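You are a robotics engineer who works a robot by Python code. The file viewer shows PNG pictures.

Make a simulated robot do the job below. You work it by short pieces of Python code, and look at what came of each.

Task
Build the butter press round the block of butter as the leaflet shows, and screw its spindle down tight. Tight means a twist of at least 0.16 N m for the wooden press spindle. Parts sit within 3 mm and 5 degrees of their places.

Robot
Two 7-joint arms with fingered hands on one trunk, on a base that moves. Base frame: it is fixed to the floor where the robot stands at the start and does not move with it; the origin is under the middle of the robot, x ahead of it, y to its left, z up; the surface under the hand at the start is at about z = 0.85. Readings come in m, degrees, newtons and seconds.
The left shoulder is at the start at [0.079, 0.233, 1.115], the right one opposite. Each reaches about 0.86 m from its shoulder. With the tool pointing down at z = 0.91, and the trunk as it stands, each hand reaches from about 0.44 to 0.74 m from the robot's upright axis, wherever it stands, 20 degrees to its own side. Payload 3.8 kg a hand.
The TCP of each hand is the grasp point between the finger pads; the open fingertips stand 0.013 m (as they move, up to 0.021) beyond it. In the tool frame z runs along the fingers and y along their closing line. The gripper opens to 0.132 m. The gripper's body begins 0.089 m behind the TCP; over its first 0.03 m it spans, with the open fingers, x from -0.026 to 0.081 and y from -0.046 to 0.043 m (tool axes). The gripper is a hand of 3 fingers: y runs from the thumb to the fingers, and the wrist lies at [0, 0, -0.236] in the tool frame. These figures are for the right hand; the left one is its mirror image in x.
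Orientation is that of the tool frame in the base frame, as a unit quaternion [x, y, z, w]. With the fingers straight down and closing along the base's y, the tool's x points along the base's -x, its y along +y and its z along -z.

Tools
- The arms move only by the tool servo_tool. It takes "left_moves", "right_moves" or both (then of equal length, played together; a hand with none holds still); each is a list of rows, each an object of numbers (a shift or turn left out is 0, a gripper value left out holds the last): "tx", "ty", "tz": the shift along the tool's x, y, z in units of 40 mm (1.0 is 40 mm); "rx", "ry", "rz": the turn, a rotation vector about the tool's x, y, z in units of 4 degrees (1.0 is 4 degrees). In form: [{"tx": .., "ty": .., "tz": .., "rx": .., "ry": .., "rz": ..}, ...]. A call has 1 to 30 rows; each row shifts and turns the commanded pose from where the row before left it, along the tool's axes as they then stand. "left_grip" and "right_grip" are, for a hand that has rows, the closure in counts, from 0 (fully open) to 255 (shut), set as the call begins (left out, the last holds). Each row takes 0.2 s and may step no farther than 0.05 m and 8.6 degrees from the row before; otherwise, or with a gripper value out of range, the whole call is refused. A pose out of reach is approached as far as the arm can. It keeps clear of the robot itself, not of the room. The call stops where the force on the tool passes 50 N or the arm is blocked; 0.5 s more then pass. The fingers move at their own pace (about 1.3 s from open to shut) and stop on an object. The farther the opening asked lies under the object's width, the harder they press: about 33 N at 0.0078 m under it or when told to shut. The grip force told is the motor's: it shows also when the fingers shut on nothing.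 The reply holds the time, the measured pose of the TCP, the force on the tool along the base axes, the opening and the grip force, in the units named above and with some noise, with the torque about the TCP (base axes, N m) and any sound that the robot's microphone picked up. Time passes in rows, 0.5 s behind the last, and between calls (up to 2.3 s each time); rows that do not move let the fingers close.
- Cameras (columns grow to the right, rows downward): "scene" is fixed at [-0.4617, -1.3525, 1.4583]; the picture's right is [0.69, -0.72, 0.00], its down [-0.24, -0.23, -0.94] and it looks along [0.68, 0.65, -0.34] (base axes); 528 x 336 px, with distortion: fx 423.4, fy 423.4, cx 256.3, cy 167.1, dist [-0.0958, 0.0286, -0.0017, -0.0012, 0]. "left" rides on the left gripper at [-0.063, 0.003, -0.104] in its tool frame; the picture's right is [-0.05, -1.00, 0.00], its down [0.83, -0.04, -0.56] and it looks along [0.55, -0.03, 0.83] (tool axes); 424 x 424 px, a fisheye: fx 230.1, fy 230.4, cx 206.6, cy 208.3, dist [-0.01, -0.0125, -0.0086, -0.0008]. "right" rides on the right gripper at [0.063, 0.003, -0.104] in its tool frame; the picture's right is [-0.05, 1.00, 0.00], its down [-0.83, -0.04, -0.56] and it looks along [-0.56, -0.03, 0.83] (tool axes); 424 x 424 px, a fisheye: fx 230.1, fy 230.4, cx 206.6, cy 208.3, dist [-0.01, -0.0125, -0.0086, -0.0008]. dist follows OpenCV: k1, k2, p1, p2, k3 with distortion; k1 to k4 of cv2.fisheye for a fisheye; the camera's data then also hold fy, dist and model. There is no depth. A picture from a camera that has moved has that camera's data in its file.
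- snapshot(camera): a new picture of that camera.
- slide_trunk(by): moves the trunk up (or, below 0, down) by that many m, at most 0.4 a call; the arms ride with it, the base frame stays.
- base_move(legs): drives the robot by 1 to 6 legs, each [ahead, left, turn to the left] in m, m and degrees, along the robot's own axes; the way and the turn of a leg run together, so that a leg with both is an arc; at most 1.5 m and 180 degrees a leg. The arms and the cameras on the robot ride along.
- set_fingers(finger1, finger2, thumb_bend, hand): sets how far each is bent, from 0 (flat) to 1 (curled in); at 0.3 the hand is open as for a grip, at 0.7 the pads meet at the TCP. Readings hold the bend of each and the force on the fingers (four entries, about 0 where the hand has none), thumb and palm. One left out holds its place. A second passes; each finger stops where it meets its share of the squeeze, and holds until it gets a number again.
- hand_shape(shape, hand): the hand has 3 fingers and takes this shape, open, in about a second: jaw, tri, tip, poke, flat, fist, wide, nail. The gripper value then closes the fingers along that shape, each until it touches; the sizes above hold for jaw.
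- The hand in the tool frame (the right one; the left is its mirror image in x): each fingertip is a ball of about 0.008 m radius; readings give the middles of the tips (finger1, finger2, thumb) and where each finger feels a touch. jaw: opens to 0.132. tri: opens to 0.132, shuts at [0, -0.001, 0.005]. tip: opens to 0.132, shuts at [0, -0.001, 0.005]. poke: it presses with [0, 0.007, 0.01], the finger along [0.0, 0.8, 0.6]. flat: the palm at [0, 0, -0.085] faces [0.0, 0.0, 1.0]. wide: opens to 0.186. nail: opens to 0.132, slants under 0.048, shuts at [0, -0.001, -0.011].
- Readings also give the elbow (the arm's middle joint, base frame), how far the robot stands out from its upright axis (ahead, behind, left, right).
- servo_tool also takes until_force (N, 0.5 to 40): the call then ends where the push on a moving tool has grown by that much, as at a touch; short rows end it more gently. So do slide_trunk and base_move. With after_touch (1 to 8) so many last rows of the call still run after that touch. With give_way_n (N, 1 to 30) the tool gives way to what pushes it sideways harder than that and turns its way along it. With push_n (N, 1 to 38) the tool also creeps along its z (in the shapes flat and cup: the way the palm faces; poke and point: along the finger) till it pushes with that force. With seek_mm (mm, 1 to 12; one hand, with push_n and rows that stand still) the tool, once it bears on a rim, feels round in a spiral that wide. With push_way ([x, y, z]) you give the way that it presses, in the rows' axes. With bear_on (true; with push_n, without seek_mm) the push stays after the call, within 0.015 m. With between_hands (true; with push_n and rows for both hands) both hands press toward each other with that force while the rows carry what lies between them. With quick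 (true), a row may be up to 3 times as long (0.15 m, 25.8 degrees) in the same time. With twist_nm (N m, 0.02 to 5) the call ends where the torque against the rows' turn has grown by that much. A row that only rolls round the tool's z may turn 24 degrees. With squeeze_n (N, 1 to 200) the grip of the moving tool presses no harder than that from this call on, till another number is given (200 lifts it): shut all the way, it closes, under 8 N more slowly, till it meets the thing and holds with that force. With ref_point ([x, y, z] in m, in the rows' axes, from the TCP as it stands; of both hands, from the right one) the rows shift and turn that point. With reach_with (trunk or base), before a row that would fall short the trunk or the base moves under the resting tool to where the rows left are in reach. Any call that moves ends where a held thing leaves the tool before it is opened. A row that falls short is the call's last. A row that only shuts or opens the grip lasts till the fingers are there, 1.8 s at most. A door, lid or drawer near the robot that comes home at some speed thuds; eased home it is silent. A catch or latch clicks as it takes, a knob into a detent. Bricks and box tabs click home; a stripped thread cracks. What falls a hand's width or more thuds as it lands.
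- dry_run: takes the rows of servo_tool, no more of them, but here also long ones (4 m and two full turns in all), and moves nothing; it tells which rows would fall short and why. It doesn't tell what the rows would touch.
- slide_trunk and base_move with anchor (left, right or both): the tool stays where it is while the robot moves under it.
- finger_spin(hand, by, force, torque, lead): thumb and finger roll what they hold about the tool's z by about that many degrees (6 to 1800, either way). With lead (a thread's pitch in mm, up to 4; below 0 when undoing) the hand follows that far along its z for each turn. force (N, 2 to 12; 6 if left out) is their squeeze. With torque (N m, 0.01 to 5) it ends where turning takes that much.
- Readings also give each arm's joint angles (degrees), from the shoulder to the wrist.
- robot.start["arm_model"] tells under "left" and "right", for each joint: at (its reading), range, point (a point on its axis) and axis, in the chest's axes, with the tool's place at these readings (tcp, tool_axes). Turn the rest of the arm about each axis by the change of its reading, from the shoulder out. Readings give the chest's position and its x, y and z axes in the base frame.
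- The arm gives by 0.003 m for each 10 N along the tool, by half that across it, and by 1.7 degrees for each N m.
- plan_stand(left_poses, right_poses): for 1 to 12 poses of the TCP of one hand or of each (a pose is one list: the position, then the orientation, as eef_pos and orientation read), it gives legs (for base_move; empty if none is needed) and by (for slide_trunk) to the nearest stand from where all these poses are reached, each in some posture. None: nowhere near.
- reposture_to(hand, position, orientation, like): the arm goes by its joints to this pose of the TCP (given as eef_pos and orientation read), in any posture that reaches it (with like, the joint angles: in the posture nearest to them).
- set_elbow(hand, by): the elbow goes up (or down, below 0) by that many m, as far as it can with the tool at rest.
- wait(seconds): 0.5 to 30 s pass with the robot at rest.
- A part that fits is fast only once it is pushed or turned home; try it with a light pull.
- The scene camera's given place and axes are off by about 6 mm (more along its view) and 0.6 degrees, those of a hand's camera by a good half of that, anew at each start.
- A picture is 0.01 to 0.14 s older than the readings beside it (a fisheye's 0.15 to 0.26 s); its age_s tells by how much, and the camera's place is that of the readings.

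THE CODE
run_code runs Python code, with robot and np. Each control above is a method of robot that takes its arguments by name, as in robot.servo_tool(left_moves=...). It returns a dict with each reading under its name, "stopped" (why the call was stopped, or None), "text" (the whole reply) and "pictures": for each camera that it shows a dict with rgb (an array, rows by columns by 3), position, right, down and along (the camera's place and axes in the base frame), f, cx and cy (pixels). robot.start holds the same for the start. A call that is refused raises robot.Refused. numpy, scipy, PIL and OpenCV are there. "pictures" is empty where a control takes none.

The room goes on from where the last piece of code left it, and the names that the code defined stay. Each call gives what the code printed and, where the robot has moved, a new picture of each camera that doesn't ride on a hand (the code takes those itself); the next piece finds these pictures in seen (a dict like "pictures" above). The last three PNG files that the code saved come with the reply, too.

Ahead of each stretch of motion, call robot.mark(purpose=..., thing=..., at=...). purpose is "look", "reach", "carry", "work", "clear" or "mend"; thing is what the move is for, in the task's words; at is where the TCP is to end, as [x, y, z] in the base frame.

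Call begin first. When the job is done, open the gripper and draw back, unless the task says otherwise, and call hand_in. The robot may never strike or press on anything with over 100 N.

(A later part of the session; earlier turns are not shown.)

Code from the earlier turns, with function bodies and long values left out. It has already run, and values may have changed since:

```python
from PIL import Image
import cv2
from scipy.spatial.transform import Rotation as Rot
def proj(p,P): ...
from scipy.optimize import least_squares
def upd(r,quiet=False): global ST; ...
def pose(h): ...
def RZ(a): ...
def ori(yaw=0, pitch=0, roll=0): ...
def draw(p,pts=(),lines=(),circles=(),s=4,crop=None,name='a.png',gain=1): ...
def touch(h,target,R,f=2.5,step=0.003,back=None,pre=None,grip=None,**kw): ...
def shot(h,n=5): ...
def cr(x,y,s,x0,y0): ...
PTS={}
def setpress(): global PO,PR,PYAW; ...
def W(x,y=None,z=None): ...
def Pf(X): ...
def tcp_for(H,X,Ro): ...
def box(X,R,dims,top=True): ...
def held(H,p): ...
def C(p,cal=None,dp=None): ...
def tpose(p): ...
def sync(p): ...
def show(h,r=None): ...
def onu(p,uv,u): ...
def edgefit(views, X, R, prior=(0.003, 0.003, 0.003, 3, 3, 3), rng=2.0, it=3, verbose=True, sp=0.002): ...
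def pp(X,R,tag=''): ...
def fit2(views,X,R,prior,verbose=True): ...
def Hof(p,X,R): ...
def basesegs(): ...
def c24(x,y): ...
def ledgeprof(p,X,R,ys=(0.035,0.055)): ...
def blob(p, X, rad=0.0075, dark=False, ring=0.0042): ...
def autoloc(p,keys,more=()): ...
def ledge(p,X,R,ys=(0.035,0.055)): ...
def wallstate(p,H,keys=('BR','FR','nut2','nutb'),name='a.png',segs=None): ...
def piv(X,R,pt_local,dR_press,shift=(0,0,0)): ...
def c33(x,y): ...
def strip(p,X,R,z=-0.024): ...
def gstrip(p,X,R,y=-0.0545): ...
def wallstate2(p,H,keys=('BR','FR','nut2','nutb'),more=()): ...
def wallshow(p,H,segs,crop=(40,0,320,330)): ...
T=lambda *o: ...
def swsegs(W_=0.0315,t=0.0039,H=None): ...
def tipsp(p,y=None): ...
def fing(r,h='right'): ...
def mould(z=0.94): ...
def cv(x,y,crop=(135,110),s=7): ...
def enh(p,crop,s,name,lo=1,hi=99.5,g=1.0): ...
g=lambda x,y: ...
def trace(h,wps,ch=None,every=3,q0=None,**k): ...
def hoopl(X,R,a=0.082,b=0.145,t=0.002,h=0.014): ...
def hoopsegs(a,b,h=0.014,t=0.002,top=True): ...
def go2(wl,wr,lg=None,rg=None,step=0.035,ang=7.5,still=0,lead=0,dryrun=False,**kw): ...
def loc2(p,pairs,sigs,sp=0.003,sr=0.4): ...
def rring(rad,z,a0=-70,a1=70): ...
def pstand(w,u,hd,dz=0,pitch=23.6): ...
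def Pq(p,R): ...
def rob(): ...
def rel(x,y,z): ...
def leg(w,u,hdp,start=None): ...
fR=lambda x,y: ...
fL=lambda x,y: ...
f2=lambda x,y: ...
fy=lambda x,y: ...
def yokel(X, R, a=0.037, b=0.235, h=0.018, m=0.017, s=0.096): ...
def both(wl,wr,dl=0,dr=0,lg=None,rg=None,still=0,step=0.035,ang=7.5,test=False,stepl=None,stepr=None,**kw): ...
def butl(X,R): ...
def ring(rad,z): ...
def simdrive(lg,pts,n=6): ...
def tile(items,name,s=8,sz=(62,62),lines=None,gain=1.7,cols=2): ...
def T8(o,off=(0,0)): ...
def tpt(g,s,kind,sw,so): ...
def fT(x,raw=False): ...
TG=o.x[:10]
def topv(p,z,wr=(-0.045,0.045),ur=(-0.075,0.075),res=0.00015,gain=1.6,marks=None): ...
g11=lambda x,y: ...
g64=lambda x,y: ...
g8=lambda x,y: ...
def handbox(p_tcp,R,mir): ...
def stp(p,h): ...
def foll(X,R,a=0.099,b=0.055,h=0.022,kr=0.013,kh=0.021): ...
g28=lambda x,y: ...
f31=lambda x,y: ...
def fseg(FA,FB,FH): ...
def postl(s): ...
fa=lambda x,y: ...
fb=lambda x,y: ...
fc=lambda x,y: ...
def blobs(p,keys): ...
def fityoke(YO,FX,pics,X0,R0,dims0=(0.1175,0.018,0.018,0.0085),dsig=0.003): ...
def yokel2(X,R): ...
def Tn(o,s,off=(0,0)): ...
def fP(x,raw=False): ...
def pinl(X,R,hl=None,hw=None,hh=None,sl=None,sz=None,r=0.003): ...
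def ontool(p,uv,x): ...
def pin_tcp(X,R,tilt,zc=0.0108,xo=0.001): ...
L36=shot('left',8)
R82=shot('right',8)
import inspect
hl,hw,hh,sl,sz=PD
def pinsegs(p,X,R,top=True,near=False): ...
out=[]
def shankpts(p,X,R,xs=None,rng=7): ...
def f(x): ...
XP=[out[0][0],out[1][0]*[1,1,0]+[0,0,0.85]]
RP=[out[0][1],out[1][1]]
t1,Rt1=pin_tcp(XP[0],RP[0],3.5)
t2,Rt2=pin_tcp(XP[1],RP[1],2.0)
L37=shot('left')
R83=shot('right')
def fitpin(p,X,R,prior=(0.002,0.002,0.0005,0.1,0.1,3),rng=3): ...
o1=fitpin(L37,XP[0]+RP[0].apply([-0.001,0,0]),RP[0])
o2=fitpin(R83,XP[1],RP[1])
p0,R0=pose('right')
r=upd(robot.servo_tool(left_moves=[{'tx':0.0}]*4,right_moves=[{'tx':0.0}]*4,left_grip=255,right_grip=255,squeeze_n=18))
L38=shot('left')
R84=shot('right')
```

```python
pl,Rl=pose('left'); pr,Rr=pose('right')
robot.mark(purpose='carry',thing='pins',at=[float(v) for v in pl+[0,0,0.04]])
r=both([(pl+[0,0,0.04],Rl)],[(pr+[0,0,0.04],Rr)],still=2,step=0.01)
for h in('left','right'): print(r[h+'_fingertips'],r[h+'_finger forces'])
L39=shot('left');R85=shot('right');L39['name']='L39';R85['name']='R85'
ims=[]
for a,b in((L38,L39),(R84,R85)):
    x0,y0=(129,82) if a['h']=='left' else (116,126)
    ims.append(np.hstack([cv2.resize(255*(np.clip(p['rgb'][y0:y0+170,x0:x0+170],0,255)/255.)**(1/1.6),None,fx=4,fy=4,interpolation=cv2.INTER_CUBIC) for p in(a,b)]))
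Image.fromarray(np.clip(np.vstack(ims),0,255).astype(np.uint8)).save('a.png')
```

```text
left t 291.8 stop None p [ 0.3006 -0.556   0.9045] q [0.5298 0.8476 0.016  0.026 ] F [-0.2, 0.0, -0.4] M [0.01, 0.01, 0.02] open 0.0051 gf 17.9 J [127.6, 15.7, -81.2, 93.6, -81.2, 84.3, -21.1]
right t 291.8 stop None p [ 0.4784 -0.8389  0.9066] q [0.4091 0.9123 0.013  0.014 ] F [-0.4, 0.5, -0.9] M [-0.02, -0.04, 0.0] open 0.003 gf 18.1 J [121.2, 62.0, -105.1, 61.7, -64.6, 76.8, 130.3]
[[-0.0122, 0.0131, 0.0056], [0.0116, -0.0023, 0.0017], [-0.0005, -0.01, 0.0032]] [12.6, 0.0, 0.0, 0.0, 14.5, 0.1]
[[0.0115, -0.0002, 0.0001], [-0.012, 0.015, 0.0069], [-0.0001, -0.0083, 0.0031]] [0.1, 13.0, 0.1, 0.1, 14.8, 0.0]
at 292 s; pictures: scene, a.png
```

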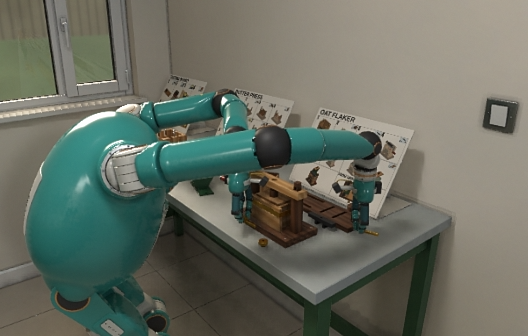

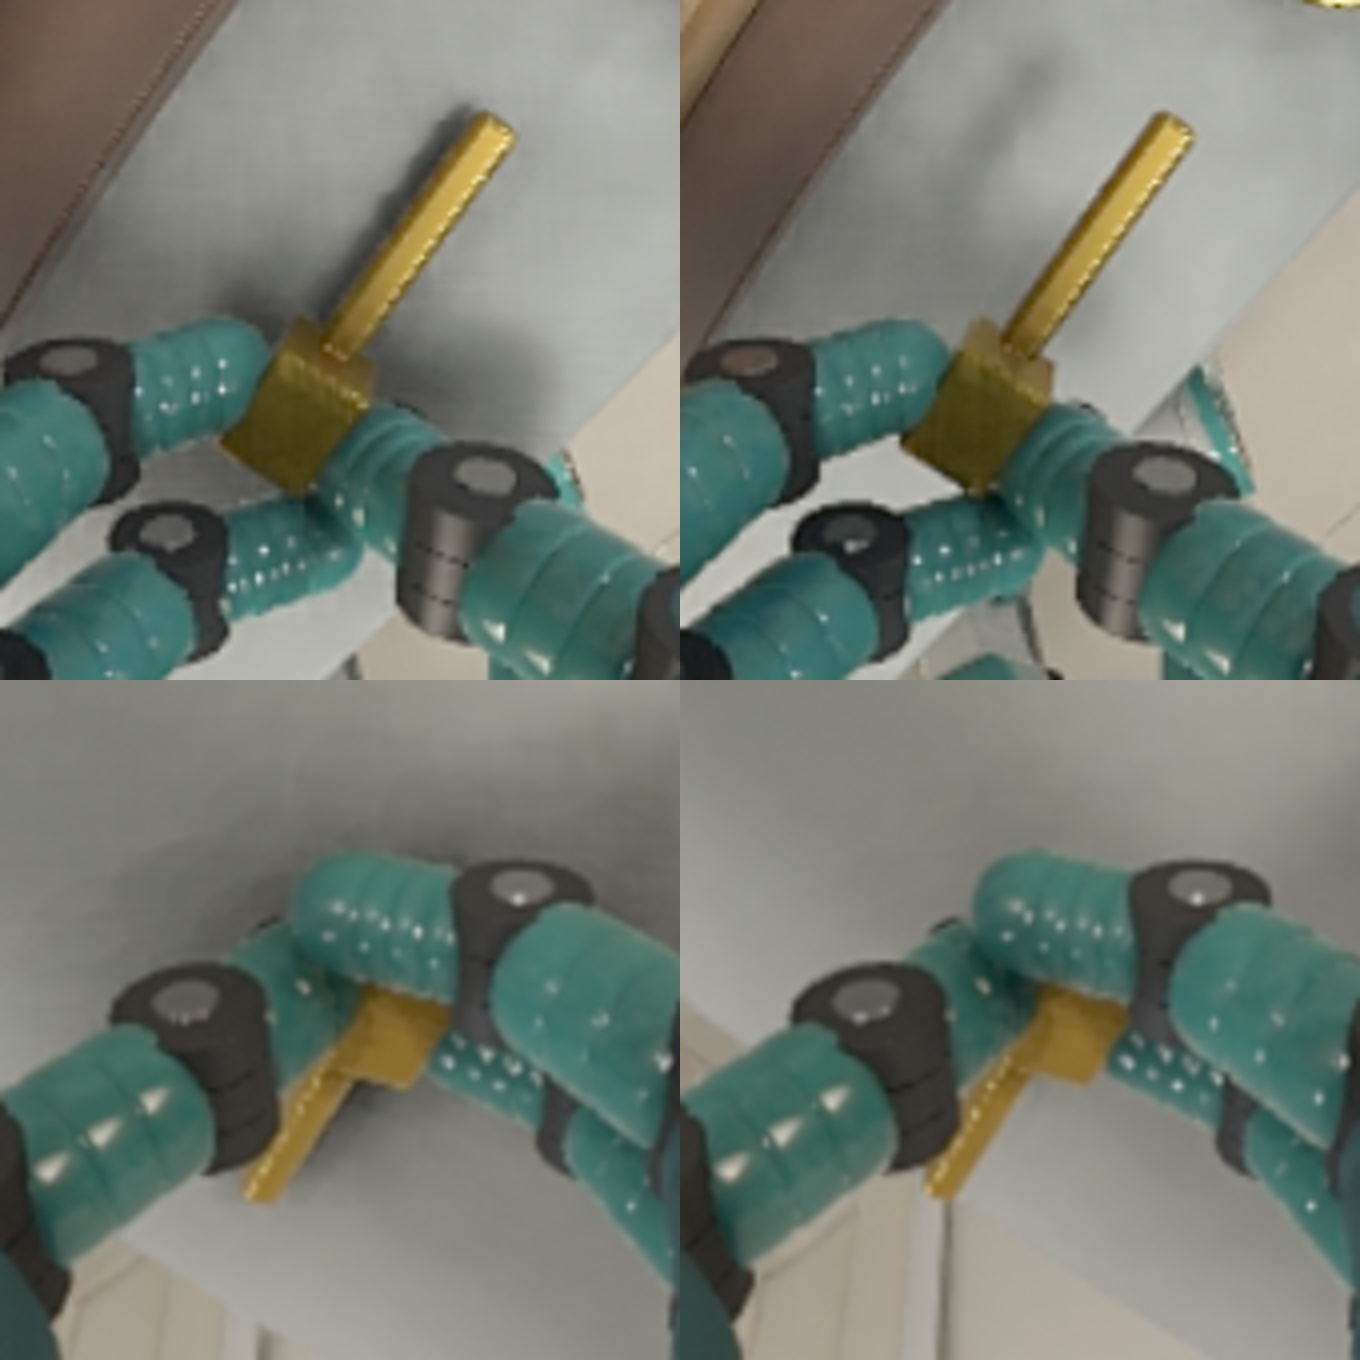

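```python
L39=shot('left',10);R85=shot('right',10);L39['name']='L39';R85['name']='R85'
def zoom(p,x0,y0,w,h,s=10,g=1.8):
    return np.clip(cv2.resize(255*(np.clip(np.asarray(p['rgb'],float)[y0:y0+h,x0:x0+w],0,255)/255.)**(1/g),None,fx=s,fy=s,interpolation=cv2.INTER_CUBIC),0,255).astype(np.uint8)
Image.fromarray(zoom(L39,175,105,95,110,10)).save('a.png')
Image.fromarray(zoom(R85,165,190,75,75,13)).save('b.png')
```

```text
at 292 s; pictures: a.png, b.png
```

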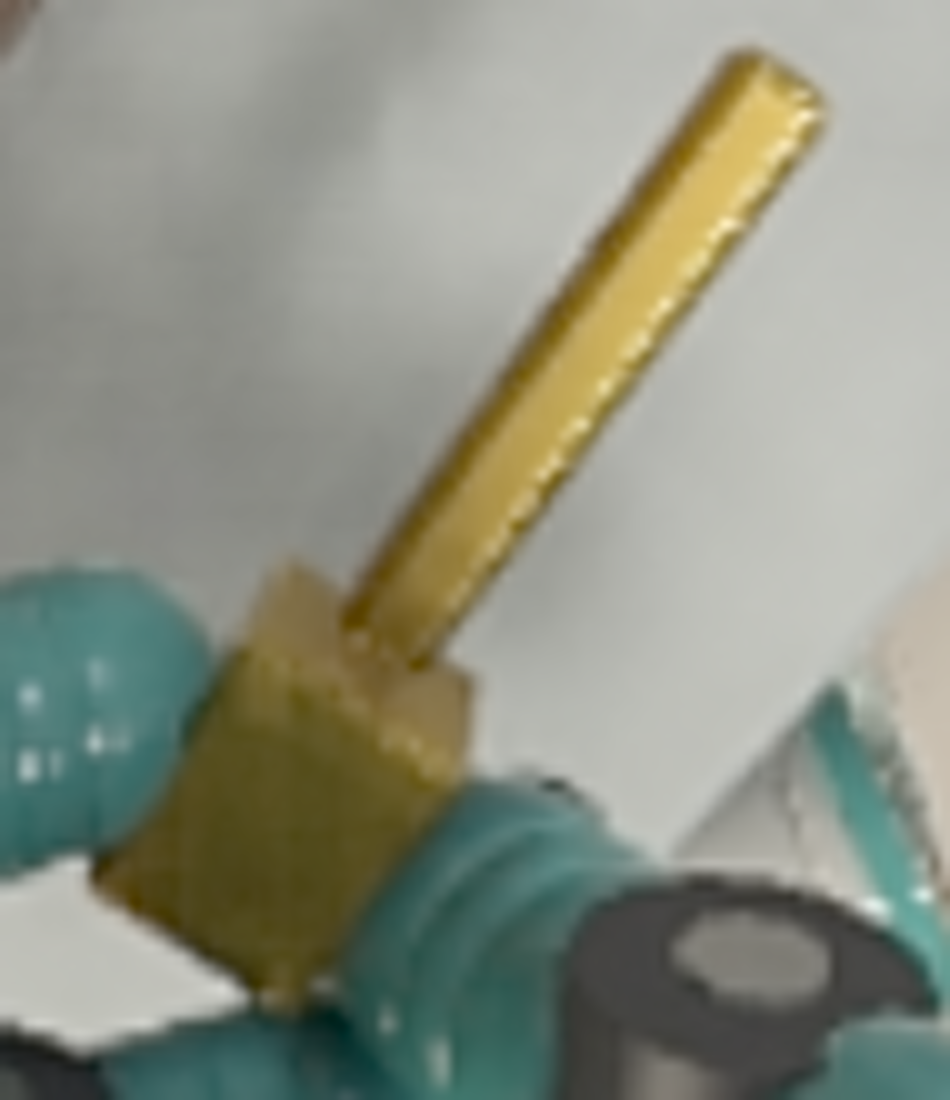

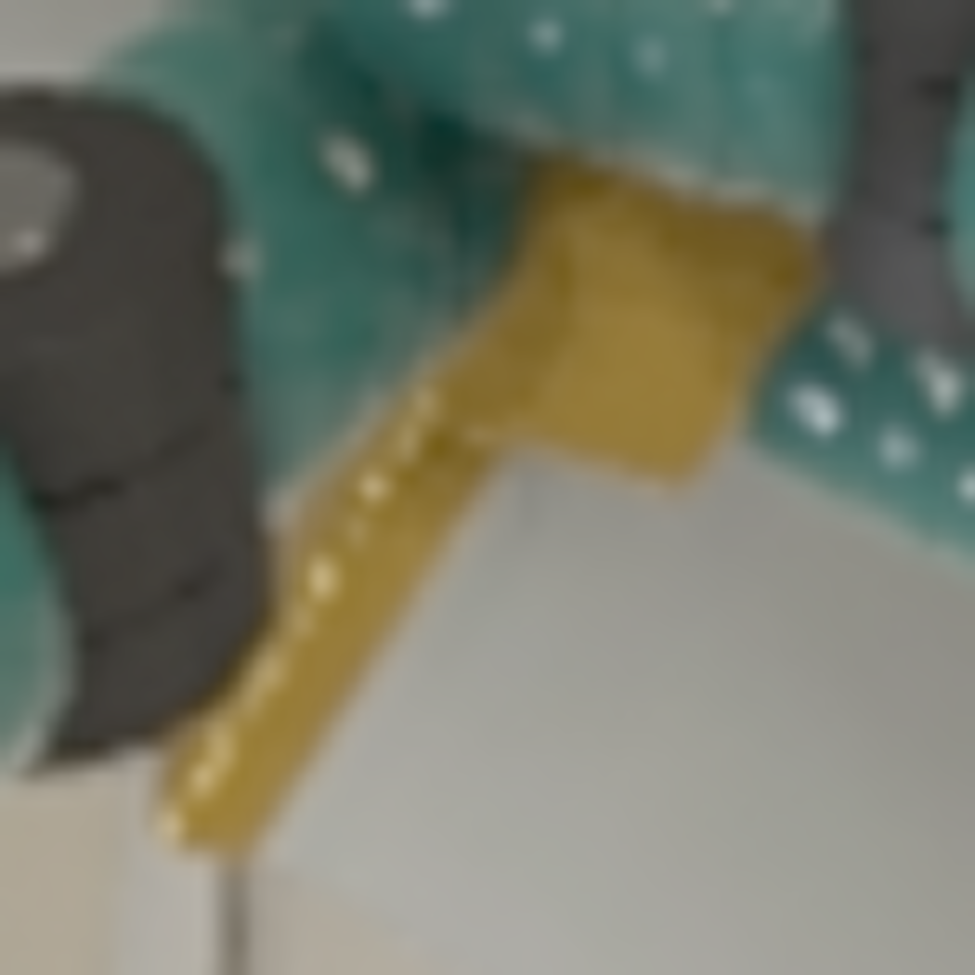

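```python
def fitpts(items,X,R,prior=(0.003,0.003,0.0015,5,5,8),extra=None,sig=0.4):
    sg=np.r_[prior[:3],np.radians(prior[3:])]
    def f(x):
        Xc,Rc=X+R.apply(x[:3]),R*Rot.from_rotvec(x[3:]); o=[]
        for p,m,uv,*n in items:
            d=proj(C(p),Xc+Rc.apply(m))-uv
            o+=list(d/sig) if not n else [d@n[0]/sig]
        if extra: o+=list(extra(Xc,Rc))
        return np.r_[o,x/sg]
    s=least_squares(f,np.zeros(6),x_scale=[.001]*3+[.01]*3,loss='soft_l1',f_scale=2); x=s.x
    cov=np.linalg.inv(s.jac.T@s.jac); print('res',np.round(s.fun[:-6]*sig,1),'sd',np.round(np.sqrt(np.diag(cov))*np.r_[[1e3]*3,[57.3]*3],1))
    return X+R.apply(x[:3]),R*Rot.from_rotvec(x[3:])
def rep(X,R,n=''): print(n,np.round(Pf(X),4),np.round((PR.inv()*R).as_euler('xyz',degrees=True),1),'tip',np.round(Pf(X+R.apply([hl/2+sl,0,sz])),4))
c_=lambda x,y:cr(x,y,10,175,105)
it=[(L38,[hl/2,hw/2,hh],c_(245,655)),(L38,[hl/2,-hw/2,hh],c_(468,790)),(L38,[-hl/2,hw/2,hh],c_(88,880)),(L38,[-hl/2,-hw/2,hh],c_(285,1018)),(L38,[hl/2,hw/2,0],c_(292,553)),(L38,[hl/2,-hw/2,0],c_(478,675)),(L38,[hl/2+sl,0,sz],c_(787,78))]
A=fitpts(it,o1[0],o1[1]); rep(*A,'pin1 on table')
for k in range(2):
    s_=shankpts(L38,*A); it2=it+[(L38,[a[0],0,sz],a[1],a[2]) for a in s_[::2]]
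    A=fitpts(it2,o1[0],o1[1]); rep(*A,'pin1 on table')
print(' tips',np.round(A[1].inv().apply(tipsp(L38)-A[0])*1e3,1))
c_=lambda x,y:cr(x,y,13,165,190)
n_=np.array([400,260.]); n_/=np.linalg.norm(n_)
it=[(R84,[hl/2,hw/2,hh],c_(690,497)),(R84,[-hl/2,hw/2,hh],c_(835,235),np.array([0.87,0.49])),(R84,[hl/2,-hw/4,hh],c_(510,443),np.array([-0.29,0.96])),(R84,[hl/2+sl,0,sz],c_(207,825)),(R84,[hl/2+0.015,0.003,sz],c_(445,548),n_),(R84,[hl/2+0.035,0.003,sz],c_(275,810),n_)]
B=fitpts(it,o2[0]*[1,1,0]+[0,0,0.8508],o2[1],prior=(0.003,0.004,0.0008,4,3,8)); rep(*B,'pin2 on table')
print(' tips',np.round(B[1].inv().apply(tipsp(R84)-B[0])*1e3,1))
tile([(L38,A[0]+A[1].apply([0.018,0,0.005])),(R84,B[0]+B[1].apply([0.012,0,0.005]))],'a.png',s=6,sz=(120,120),lines=pinl(*A)+pinl(*B))
```

```text
res [ 0.2 -0.1 -0.9 -0.2 -0.1  1.2  0.2 -0.5 -0.2  0.1  0.2  0.1  0.3 -0. ] sd [0.2 0.2 0.5 0.9 0.9 0.3]
pin1 on table [-0.1018  0.0165  0.8493] [ -3.7  -3.2 -85.3] tip [-0.0977 -0.03    0.8562]
res [ 0.4 -0.1 -0.8 -0.1 -0.1  1.1  0.2 -0.4 -0.   0.1  0.4  0.2  0.9  0.2
 -0.4 -0.3 -0.3 -0.1] sd [0.3 0.2 0.6 0.9 0.9 0.3]
pin1 on table [-0.1018  0.0164  0.8494] [ -3.8  -3.2 -85.6] tip [-0.098  -0.03    0.8563]
res [ 0.4 -0.1 -0.8 -0.1 -0.1  1.1  0.2 -0.4 -0.   0.1  0.4  0.2  0.9  0.2
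 -0.4 -0.3 -0.3 -0.1] sd [0.3 0.2 0.6 0.9 0.9 0.3]
pin1 on table [-0.1018  0.0164  0.8494] [ -3.8  -3.2 -85.6] tip [-0.0979 -0.03    0.8563]
 tips [[  0.1  12.8  12.3]
 [-13.9 -11.5  13.7]
 [  1.5 -13.1  11.3]]
res [-1.2 -0.4  0.8 -0.   0.1  0.1 -0.3  0.3] sd [0.6 0.5 0.8 2.3 0.5 0.5]
pin2 on table [ 0.1159 -0.2353  0.8508] [ -3.9   2.2 -68.7] tip [ 0.1333 -0.279   0.8533]
 tips [[-13.6 -11.1  13.3]
 [  0.1  13.9   9.7]
 [  0.5 -12.5  10.7]]
L38 (162, 96)
R84 (142, 157)
at 292 s; pictures: a.png
```

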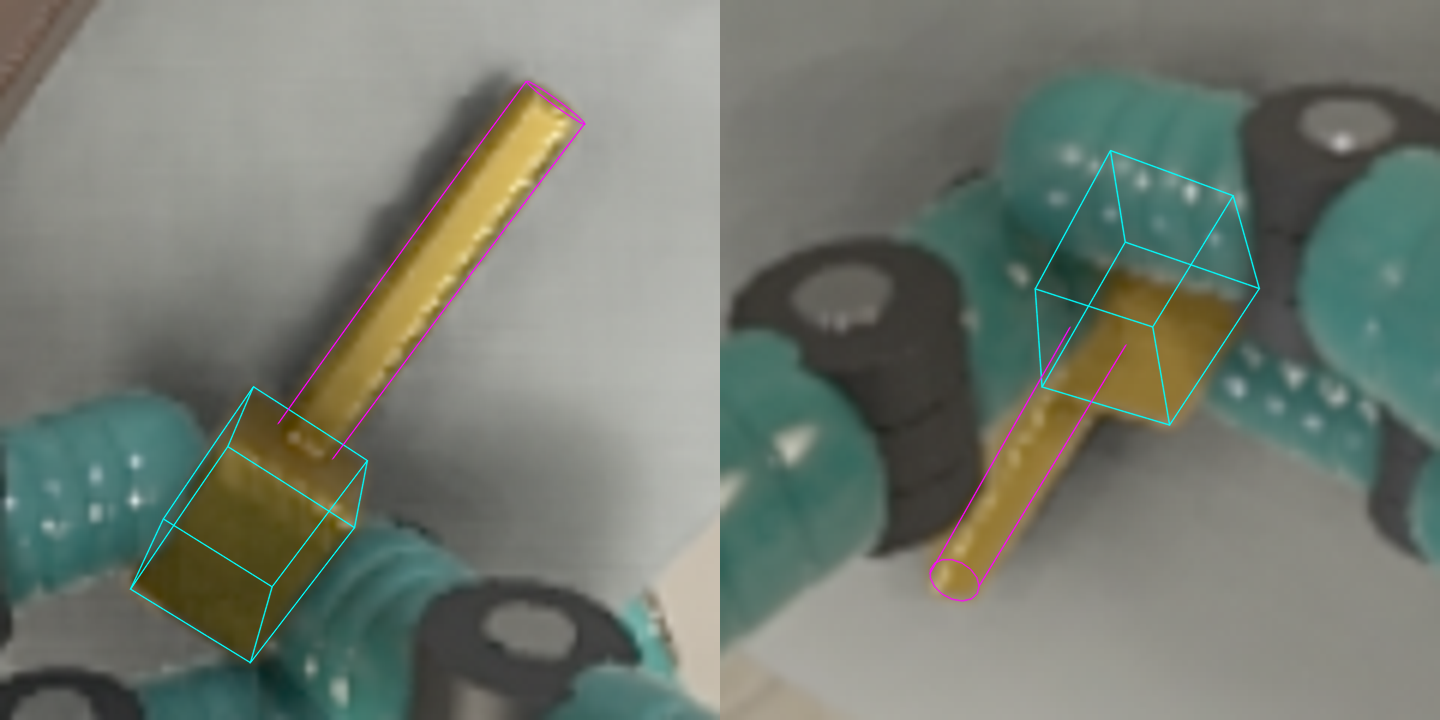

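```python
H1=Hof(L38,*A); H2=Hof(R84,*B)
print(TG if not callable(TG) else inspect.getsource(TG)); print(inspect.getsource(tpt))
def pinpose(s,tipw,zax=1.0035,du=0,Rp=None):
    Rp=Rp or PR; return W(tipw,s*0.097+du,zax)-Rp.apply([hl/2+sl,0,sz]),Rp
P1=tcp_for(H1,*pinpose(1,-0.024)); P2=tcp_for(H2,*pinpose(-1,-0.024))
for P in(P1,P2): print(np.round(Pf(P[0]),4),np.round((PR.inv()*P[1]*ori(0).inv()).as_euler('xyz',degrees=True),1))
def virt(p,t,R):
    q=dict(p); q.pop('dp',None); tp,tR=tpose(q); D=R*tR.inv()
    q['position']=t+D.apply(p['position']-tp)
    for k in('right','down','along'): q[k]=D.apply(p[k])
    return q
L=pinl(*pinpose(1,-0.024))+pinl(*pinpose(-1,-0.024))+postl(1)+postl(-1)
draw(C(virt(L39,*P1)),lines=L,s=2,name='a.png'); draw(C(virt(R85,*P2)),lines=L,s=2,name='b.png')
Image.fromarray(np.hstack([np.array(Image.open(n)) for n in('a.png','b.png')])).save('a.png'); import os; os.remove('b.png')
```

```text
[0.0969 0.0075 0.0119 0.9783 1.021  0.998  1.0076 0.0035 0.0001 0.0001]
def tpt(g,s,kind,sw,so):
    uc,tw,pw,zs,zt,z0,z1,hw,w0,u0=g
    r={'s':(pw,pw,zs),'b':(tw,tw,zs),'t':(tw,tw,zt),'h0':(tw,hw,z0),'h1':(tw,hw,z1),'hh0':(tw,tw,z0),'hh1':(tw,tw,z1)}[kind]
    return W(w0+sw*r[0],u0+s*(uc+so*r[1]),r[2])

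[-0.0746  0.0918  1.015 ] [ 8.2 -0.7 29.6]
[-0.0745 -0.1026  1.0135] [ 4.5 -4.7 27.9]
at 292 s; pictures: a.png
```

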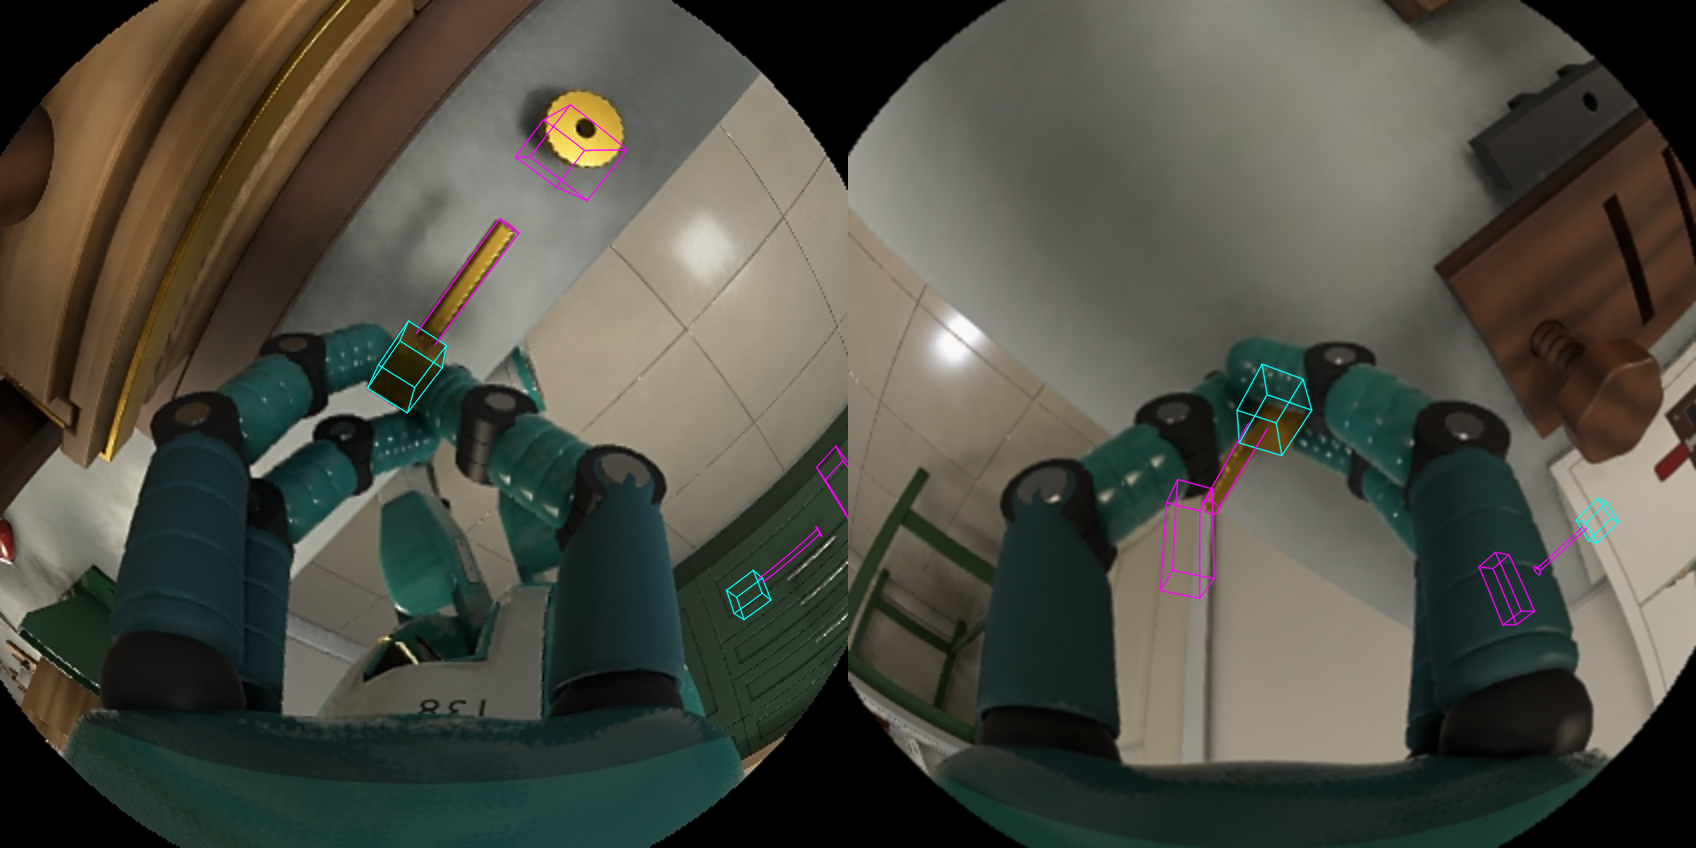

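```python
from scipy.spatial.transform import Slerp
def mixR(Ra,Rb,t): return Slerp([0,1],Rot.concatenate([Ra,Rb]))(t)
pl,Rl=pose('left'); pr,Rr=pose('right')
P1=tcp_for(H1,*pinpose(1,-0.027,1.005)); 
Pw=tcp_for(H2,*pinpose(-1,-0.027,1.008,du=-0.045))
wl=[(W(-0.106,0.025,0.965),mixR(Rl,P1[1],0.1)),(W(-0.098,0.065,1.008),mixR(Rl,P1[1],0.65)),P1]
wr=[(W(0.085,-0.228,0.975),mixR(Rr,Pw[1],0.15)),(W(0.0,-0.205,1.02),mixR(Rr,Pw[1],0.55)),(W(-0.06,-0.175,1.022),mixR(Rr,Pw[1],0.9)),Pw]
both(wl,wr,test=True,step=0.025,ang=6)
L=pinl(*pinpose(1,-0.027,1.005))+pinl(*pinpose(-1,-0.027,1.008,du=-0.045))+postl(1)+postl(-1)
draw(C(virt(L39,*P1)),lines=L,s=2,name='a.png'); draw(C(virt(R85,*Pw)),lines=L,s=2,name='b.png')
Image.fromarray(np.hstack([np.array(Image.open(n)) for n in('a.png','b.png')])).save('a.png'); os.remove('b.png')
```

```text
0 [-0.105  0.021  0.916] [ 0.108 -0.235  0.919] d 0.33
2 [-0.106  0.025  0.964] [ 0.092 -0.23   0.965] d 0.32
4 [-0.106  0.032  0.981] [ 0.061 -0.222  0.996] d 0.30
6 [-0.104  0.042  0.993] [ 0.021 -0.212  1.016] d 0.28
8 [-0.102  0.053  1.002] [-0.014 -0.2    1.021] d 0.27
10 [-0.098  0.064  1.007] [-0.044 -0.187  1.022] d 0.26
12 [-0.093  0.074  1.012] [-0.072 -0.158  1.02 ] d 0.23
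14 [-0.085  0.084  1.015] [-0.078 -0.148  1.018] d 0.23
16 [-0.078  0.092  1.016] [-0.078 -0.148  1.018] d 0.24
17 every row is in reach
left fingertips at the last pose, as now bent (base frame): [[0.344, -0.472, 1.012], [0.327, -0.495, 1.015], [0.341, -0.498, 1.012]]
right fingertips at the last pose, as now bent (base frame): [[0.295, -0.73, 1.015], [0.312, -0.707, 1.013], [0.309, -0.732, 1.014]]
at 292 s; pictures: scene, a.png
```

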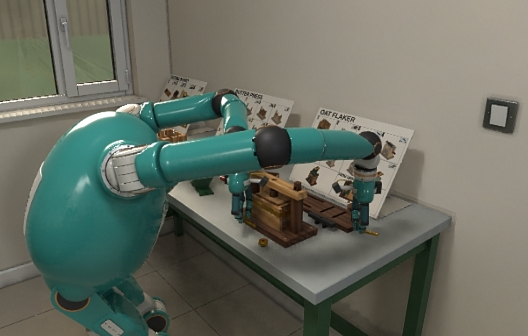

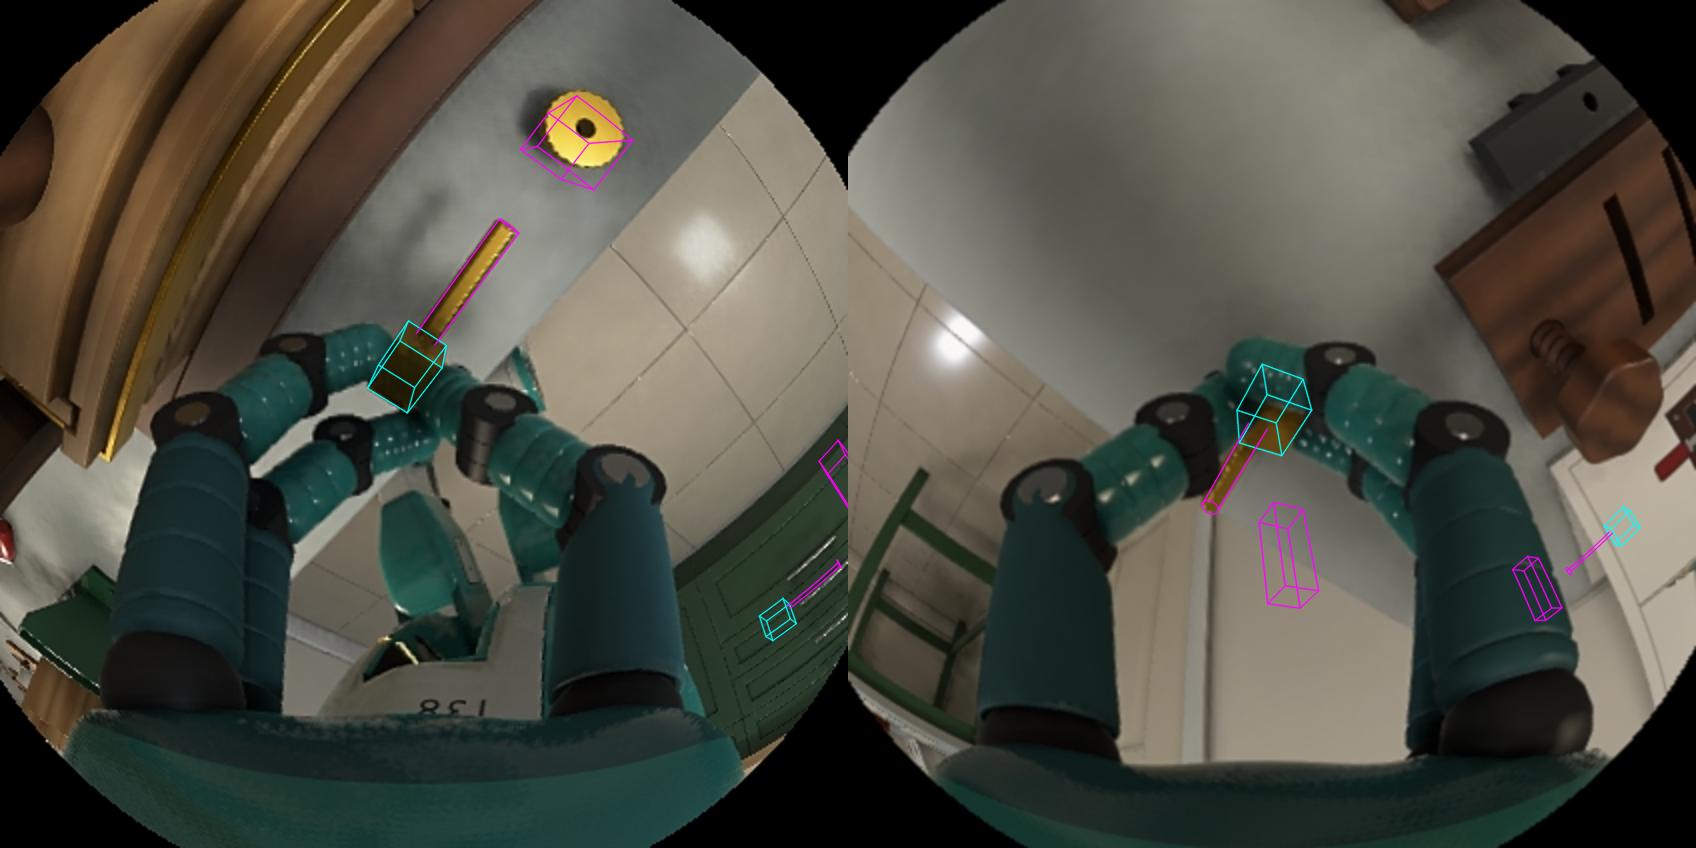

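```python
Pw=(W(-0.068,-0.15,1.022),mixR(Rr,P2[1],0.74))
wr=[(W(0.085,-0.228,0.975),mixR(Rr,Pw[1],0.15)),(W(0.0,-0.208,1.02),mixR(Rr,Pw[1],0.55)),(W(-0.05,-0.18,1.024),mixR(Rr,Pw[1],0.88)),Pw]
Xw=(Pw[0]+Pw[1].apply(H2[0]),Pw[1]*H2[1]); rep(*Xw)
L=pinl(*pinpose(1,-0.027,1.005))+pinl(*Xw)+postl(1)+postl(-1)+pinl(*pinpose(1,0.03,1.003))
draw(C(virt(L39,*P1)),lines=L,s=2,name='a.png'); draw(C(virt(R85,*Pw)),lines=L,s=2,name='b.png')
Image.fromarray(np.hstack([np.array(Image.open(n)) for n in('a.png','b.png')])).save('a.png'); os.remove('b.png')
```

```text
[-0.0632 -0.1459  1.0075] [ -0.7   1.  -17.8] tip [-0.0184 -0.1602  1.011 ]
at 292 s; pictures: a.png
```

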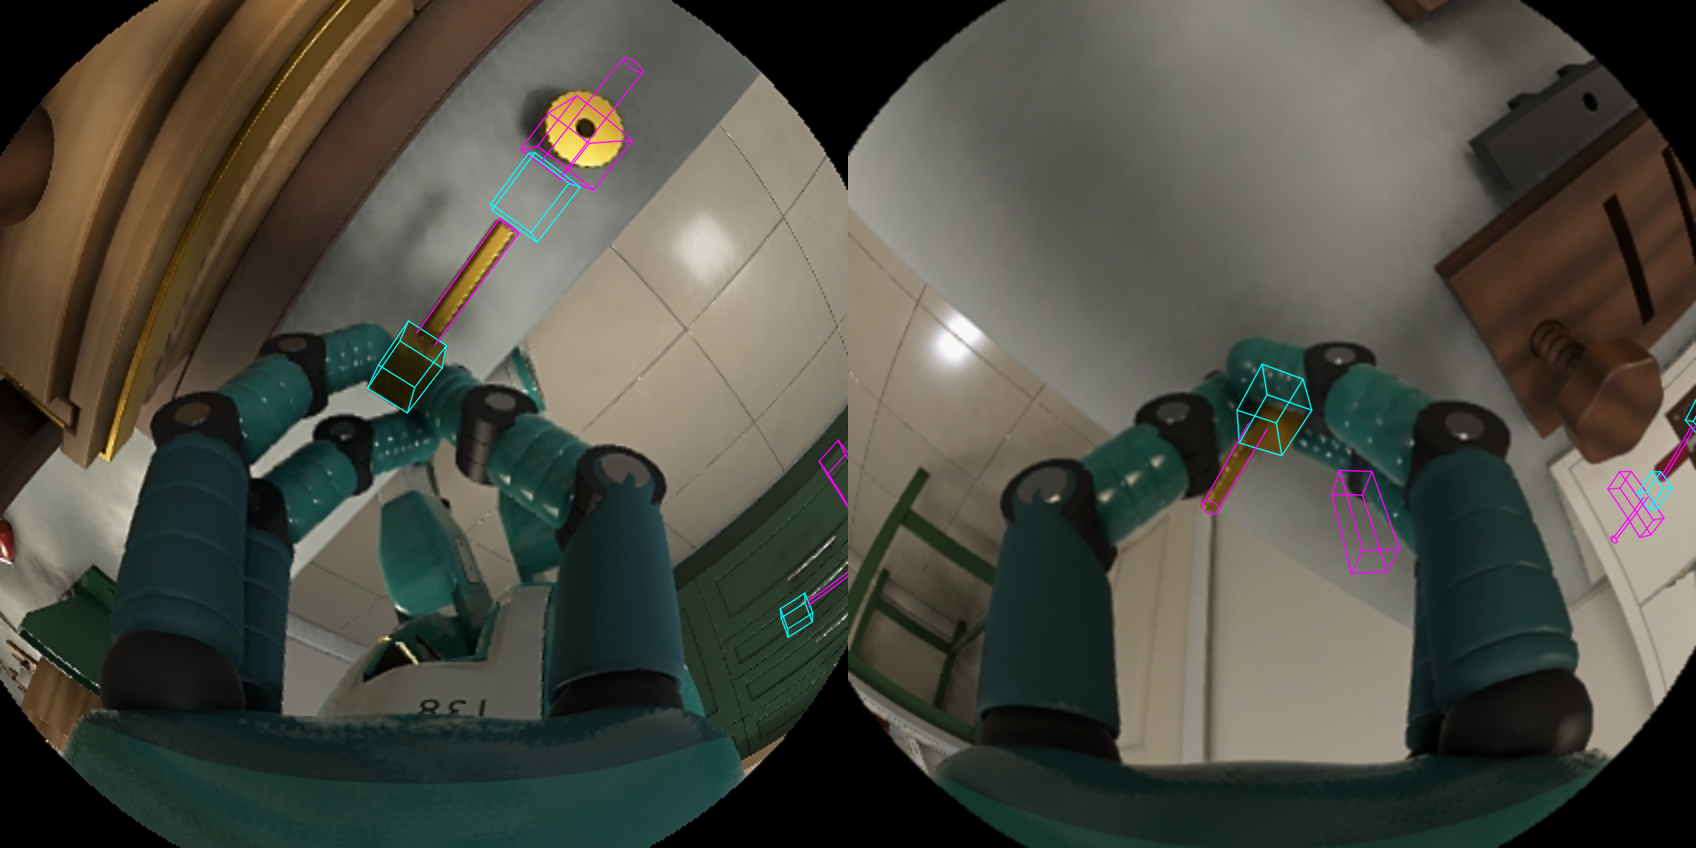

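```python
Pw=(W(-0.073,-0.14,1.02),mixR(Rr,P2[1],0.85))
wr=[(W(0.085,-0.228,0.975),mixR(Rr,Pw[1],0.15)),(W(0.0,-0.208,1.02),mixR(Rr,Pw[1],0.55)),(W(-0.052,-0.178,1.023),mixR(Rr,Pw[1],0.88)),Pw]
robot.mark(purpose='carry',thing='pins',at=[float(v) for v in P1[0]])
r=both(wl,wr,step=0.025,ang=6,still=4)
for h in('left','right'): print(r[h+'_fingertips'],r[h+'_finger forces'])
L40=shot('left',8);R86=shot('right',8);L40['name']='L40';R86['name']='R86'
L=pinl(*held(H1,L40))+pinl(*held(H2,R86))+postl(1)+postl(-1)
rep(*held(H1,L40)); rep(*held(H2,R86))
draw(C(L40),lines=L,s=2,name='a.png',gain=1.5); draw(C(R86),lines=L,s=2,name='b.png',gain=1.5)
Image.fromarray(np.hstack([np.array(Image.open(n)) for n in('a.png','b.png')])).save('a.png'); os.remove('b.png')
```

```text
left t 296.0 stop None p [ 0.3389 -0.49    1.017 ] q [-0.19    0.9792  0.071  -0.009 ] F [0.6, -0.7, -0.9] M [0.01, 0.01, -0.03] open 0.0051 gf 18.2 J [139.9, 30.7, -82.0, 95.0, -56.8, 90.4, 52.9]
right t 296.0 stop None p [ 0.3131 -0.7197  1.0204] q [-0.088   0.9948  0.041   0.03  ] F [-0.8, -0.2, -1.0] M [0.04, 0.01, 0.02] open 0.0024 gf 18.0 J [139.4, 93.9, -99.4, 113.0, -62.9, 86.9, 97.0]
[[-0.0126, 0.0116, 0.0068], [0.0116, -0.0023, 0.0017], [-0.0005, -0.01, 0.0032]] [13.4, 0.0, 0.0, 0.0, 14.9, 0.0]
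[[0.0115, -0.0002, 0.0001], [-0.012, 0.015, 0.0069], [0.0005, -0.0088, 0.0042]] [0.1, 13.2, 0.0, 0.0, 14.8, 0.1]
 [-0.0739  0.0966  1.0011] [-0.1  0.2  0.2] tip [-0.0269  0.0968  1.0053]
 [-0.0667 -0.1355  1.0054] [ -0.4   0.5 -10.1] tip [-0.0204 -0.1438  1.0094]
at 296 s; pictures: scene, a.png
```

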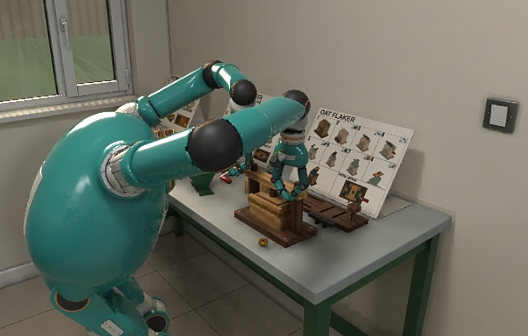

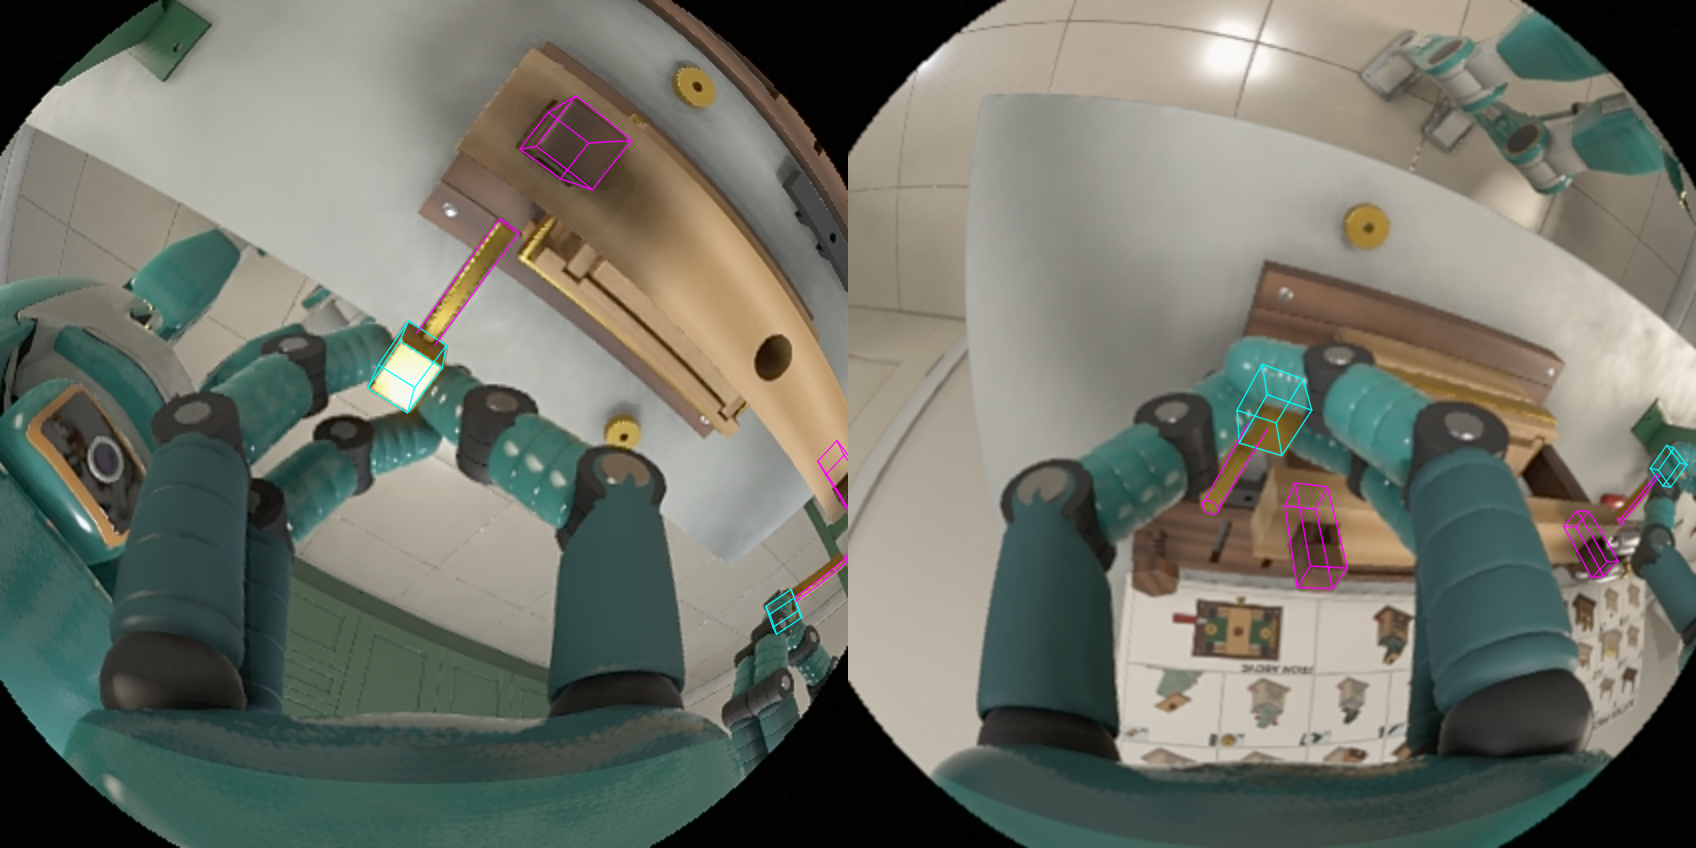

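```python
print({k:np.round(Pf(PTS[k]),4).tolist() for k in('FL','FR','nut2','nutb','nut')})
for p,ks in((L40,['FL','FR','nut2','nutb']),(R86,['FL','FR','nut2'])):
    print([np.round(proj(C(p),PTS[k]),1).tolist() for k in ks])
    autoloc(p,ks)
def holel(s,sw=-1):
    return [(np.array([W(sw*0.0075,s*0.097+a*0.0036,z) for a,z in((-1,.998),(-1,1.0076),(1,1.0076),(1,.998),(-1,.998))]),(255,255,0))]
def tenl(s): return [(l,(255,0,255)) for l in box(W(0,s*0.097,1.021),PR,(0.015,0.015,0.023))]+holel(s)
YL=[(l,(0,255,0)) for l in box(W(0,0,0.998),PR,(0.0355,0.235,0.02))]
L=pinl(*held(H1,L40))+pinl(*held(H2,R86))+tenl(1)+tenl(-1)+YL
rep(*held(H1,L40)); rep(*held(H2,R86))
tile([(L40,W(-0.012,0.097,1.005)),(R86,W(-0.03,0.097,1.005)),(L40,W(-0.05,-0.135,1.005)),(R86,W(-0.01,-0.115,1.005))],'a.png',s=7,sz=(96,96),lines=L)
tile([(L40,W(-0.012,0.097,1.005)),(R86,W(-0.03,0.097,1.005)),(L40,W(-0.05,-0.135,1.005)),(R86,W(-0.01,-0.115,1.005))],'b.png',s=7,sz=(96,96),lines=[])
```

```text
{'FL': [-0.05, 0.1076, 0.8707], 'FR': [-0.0502, -0.1078, 0.8708], 'nut2': [0.1035, 0.0429, 0.8667], 'nutb': [-0.1007, -0.0728, 0.8656], 'nut': [-0.0997, -0.0724, 0.8657]}
[[226.3, 105.1], [353.2, 209.2], [349.2, 43.7], [312.3, 218.6]]
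localize [1.   0.14 0.21] [-0.04  0.13 -0.05] res [-0.   0.2  1.  -1.2 -0.   0.4 -0.3  0.2]
[[349.9, 184.8], [218.5, 145.6], [274.9, 249.2]]
localize [-0.03 -0.71  0.03] [ 0.04 -0.18  0.08] res [-0.2 -0.5  0.9 -0.3 -3.3  1.1]
 [-0.0734  0.0953  1.0009] [-0.1  0.2  0.3] tip [-0.0265  0.0956  1.0051]
 [-0.0672 -0.1361  1.0049] [ -0.6   0.5 -10.3] tip [-0.0209 -0.1444  1.0088]
L40 (221, 41)
R86 (328, 211)
L40 (328, 243)
R86 (169, 215)
L40 (221, 41)
R86 (328, 211)
L40 (328, 243)
R86 (169, 215)
at 296 s; pictures: a.png, b.png
```

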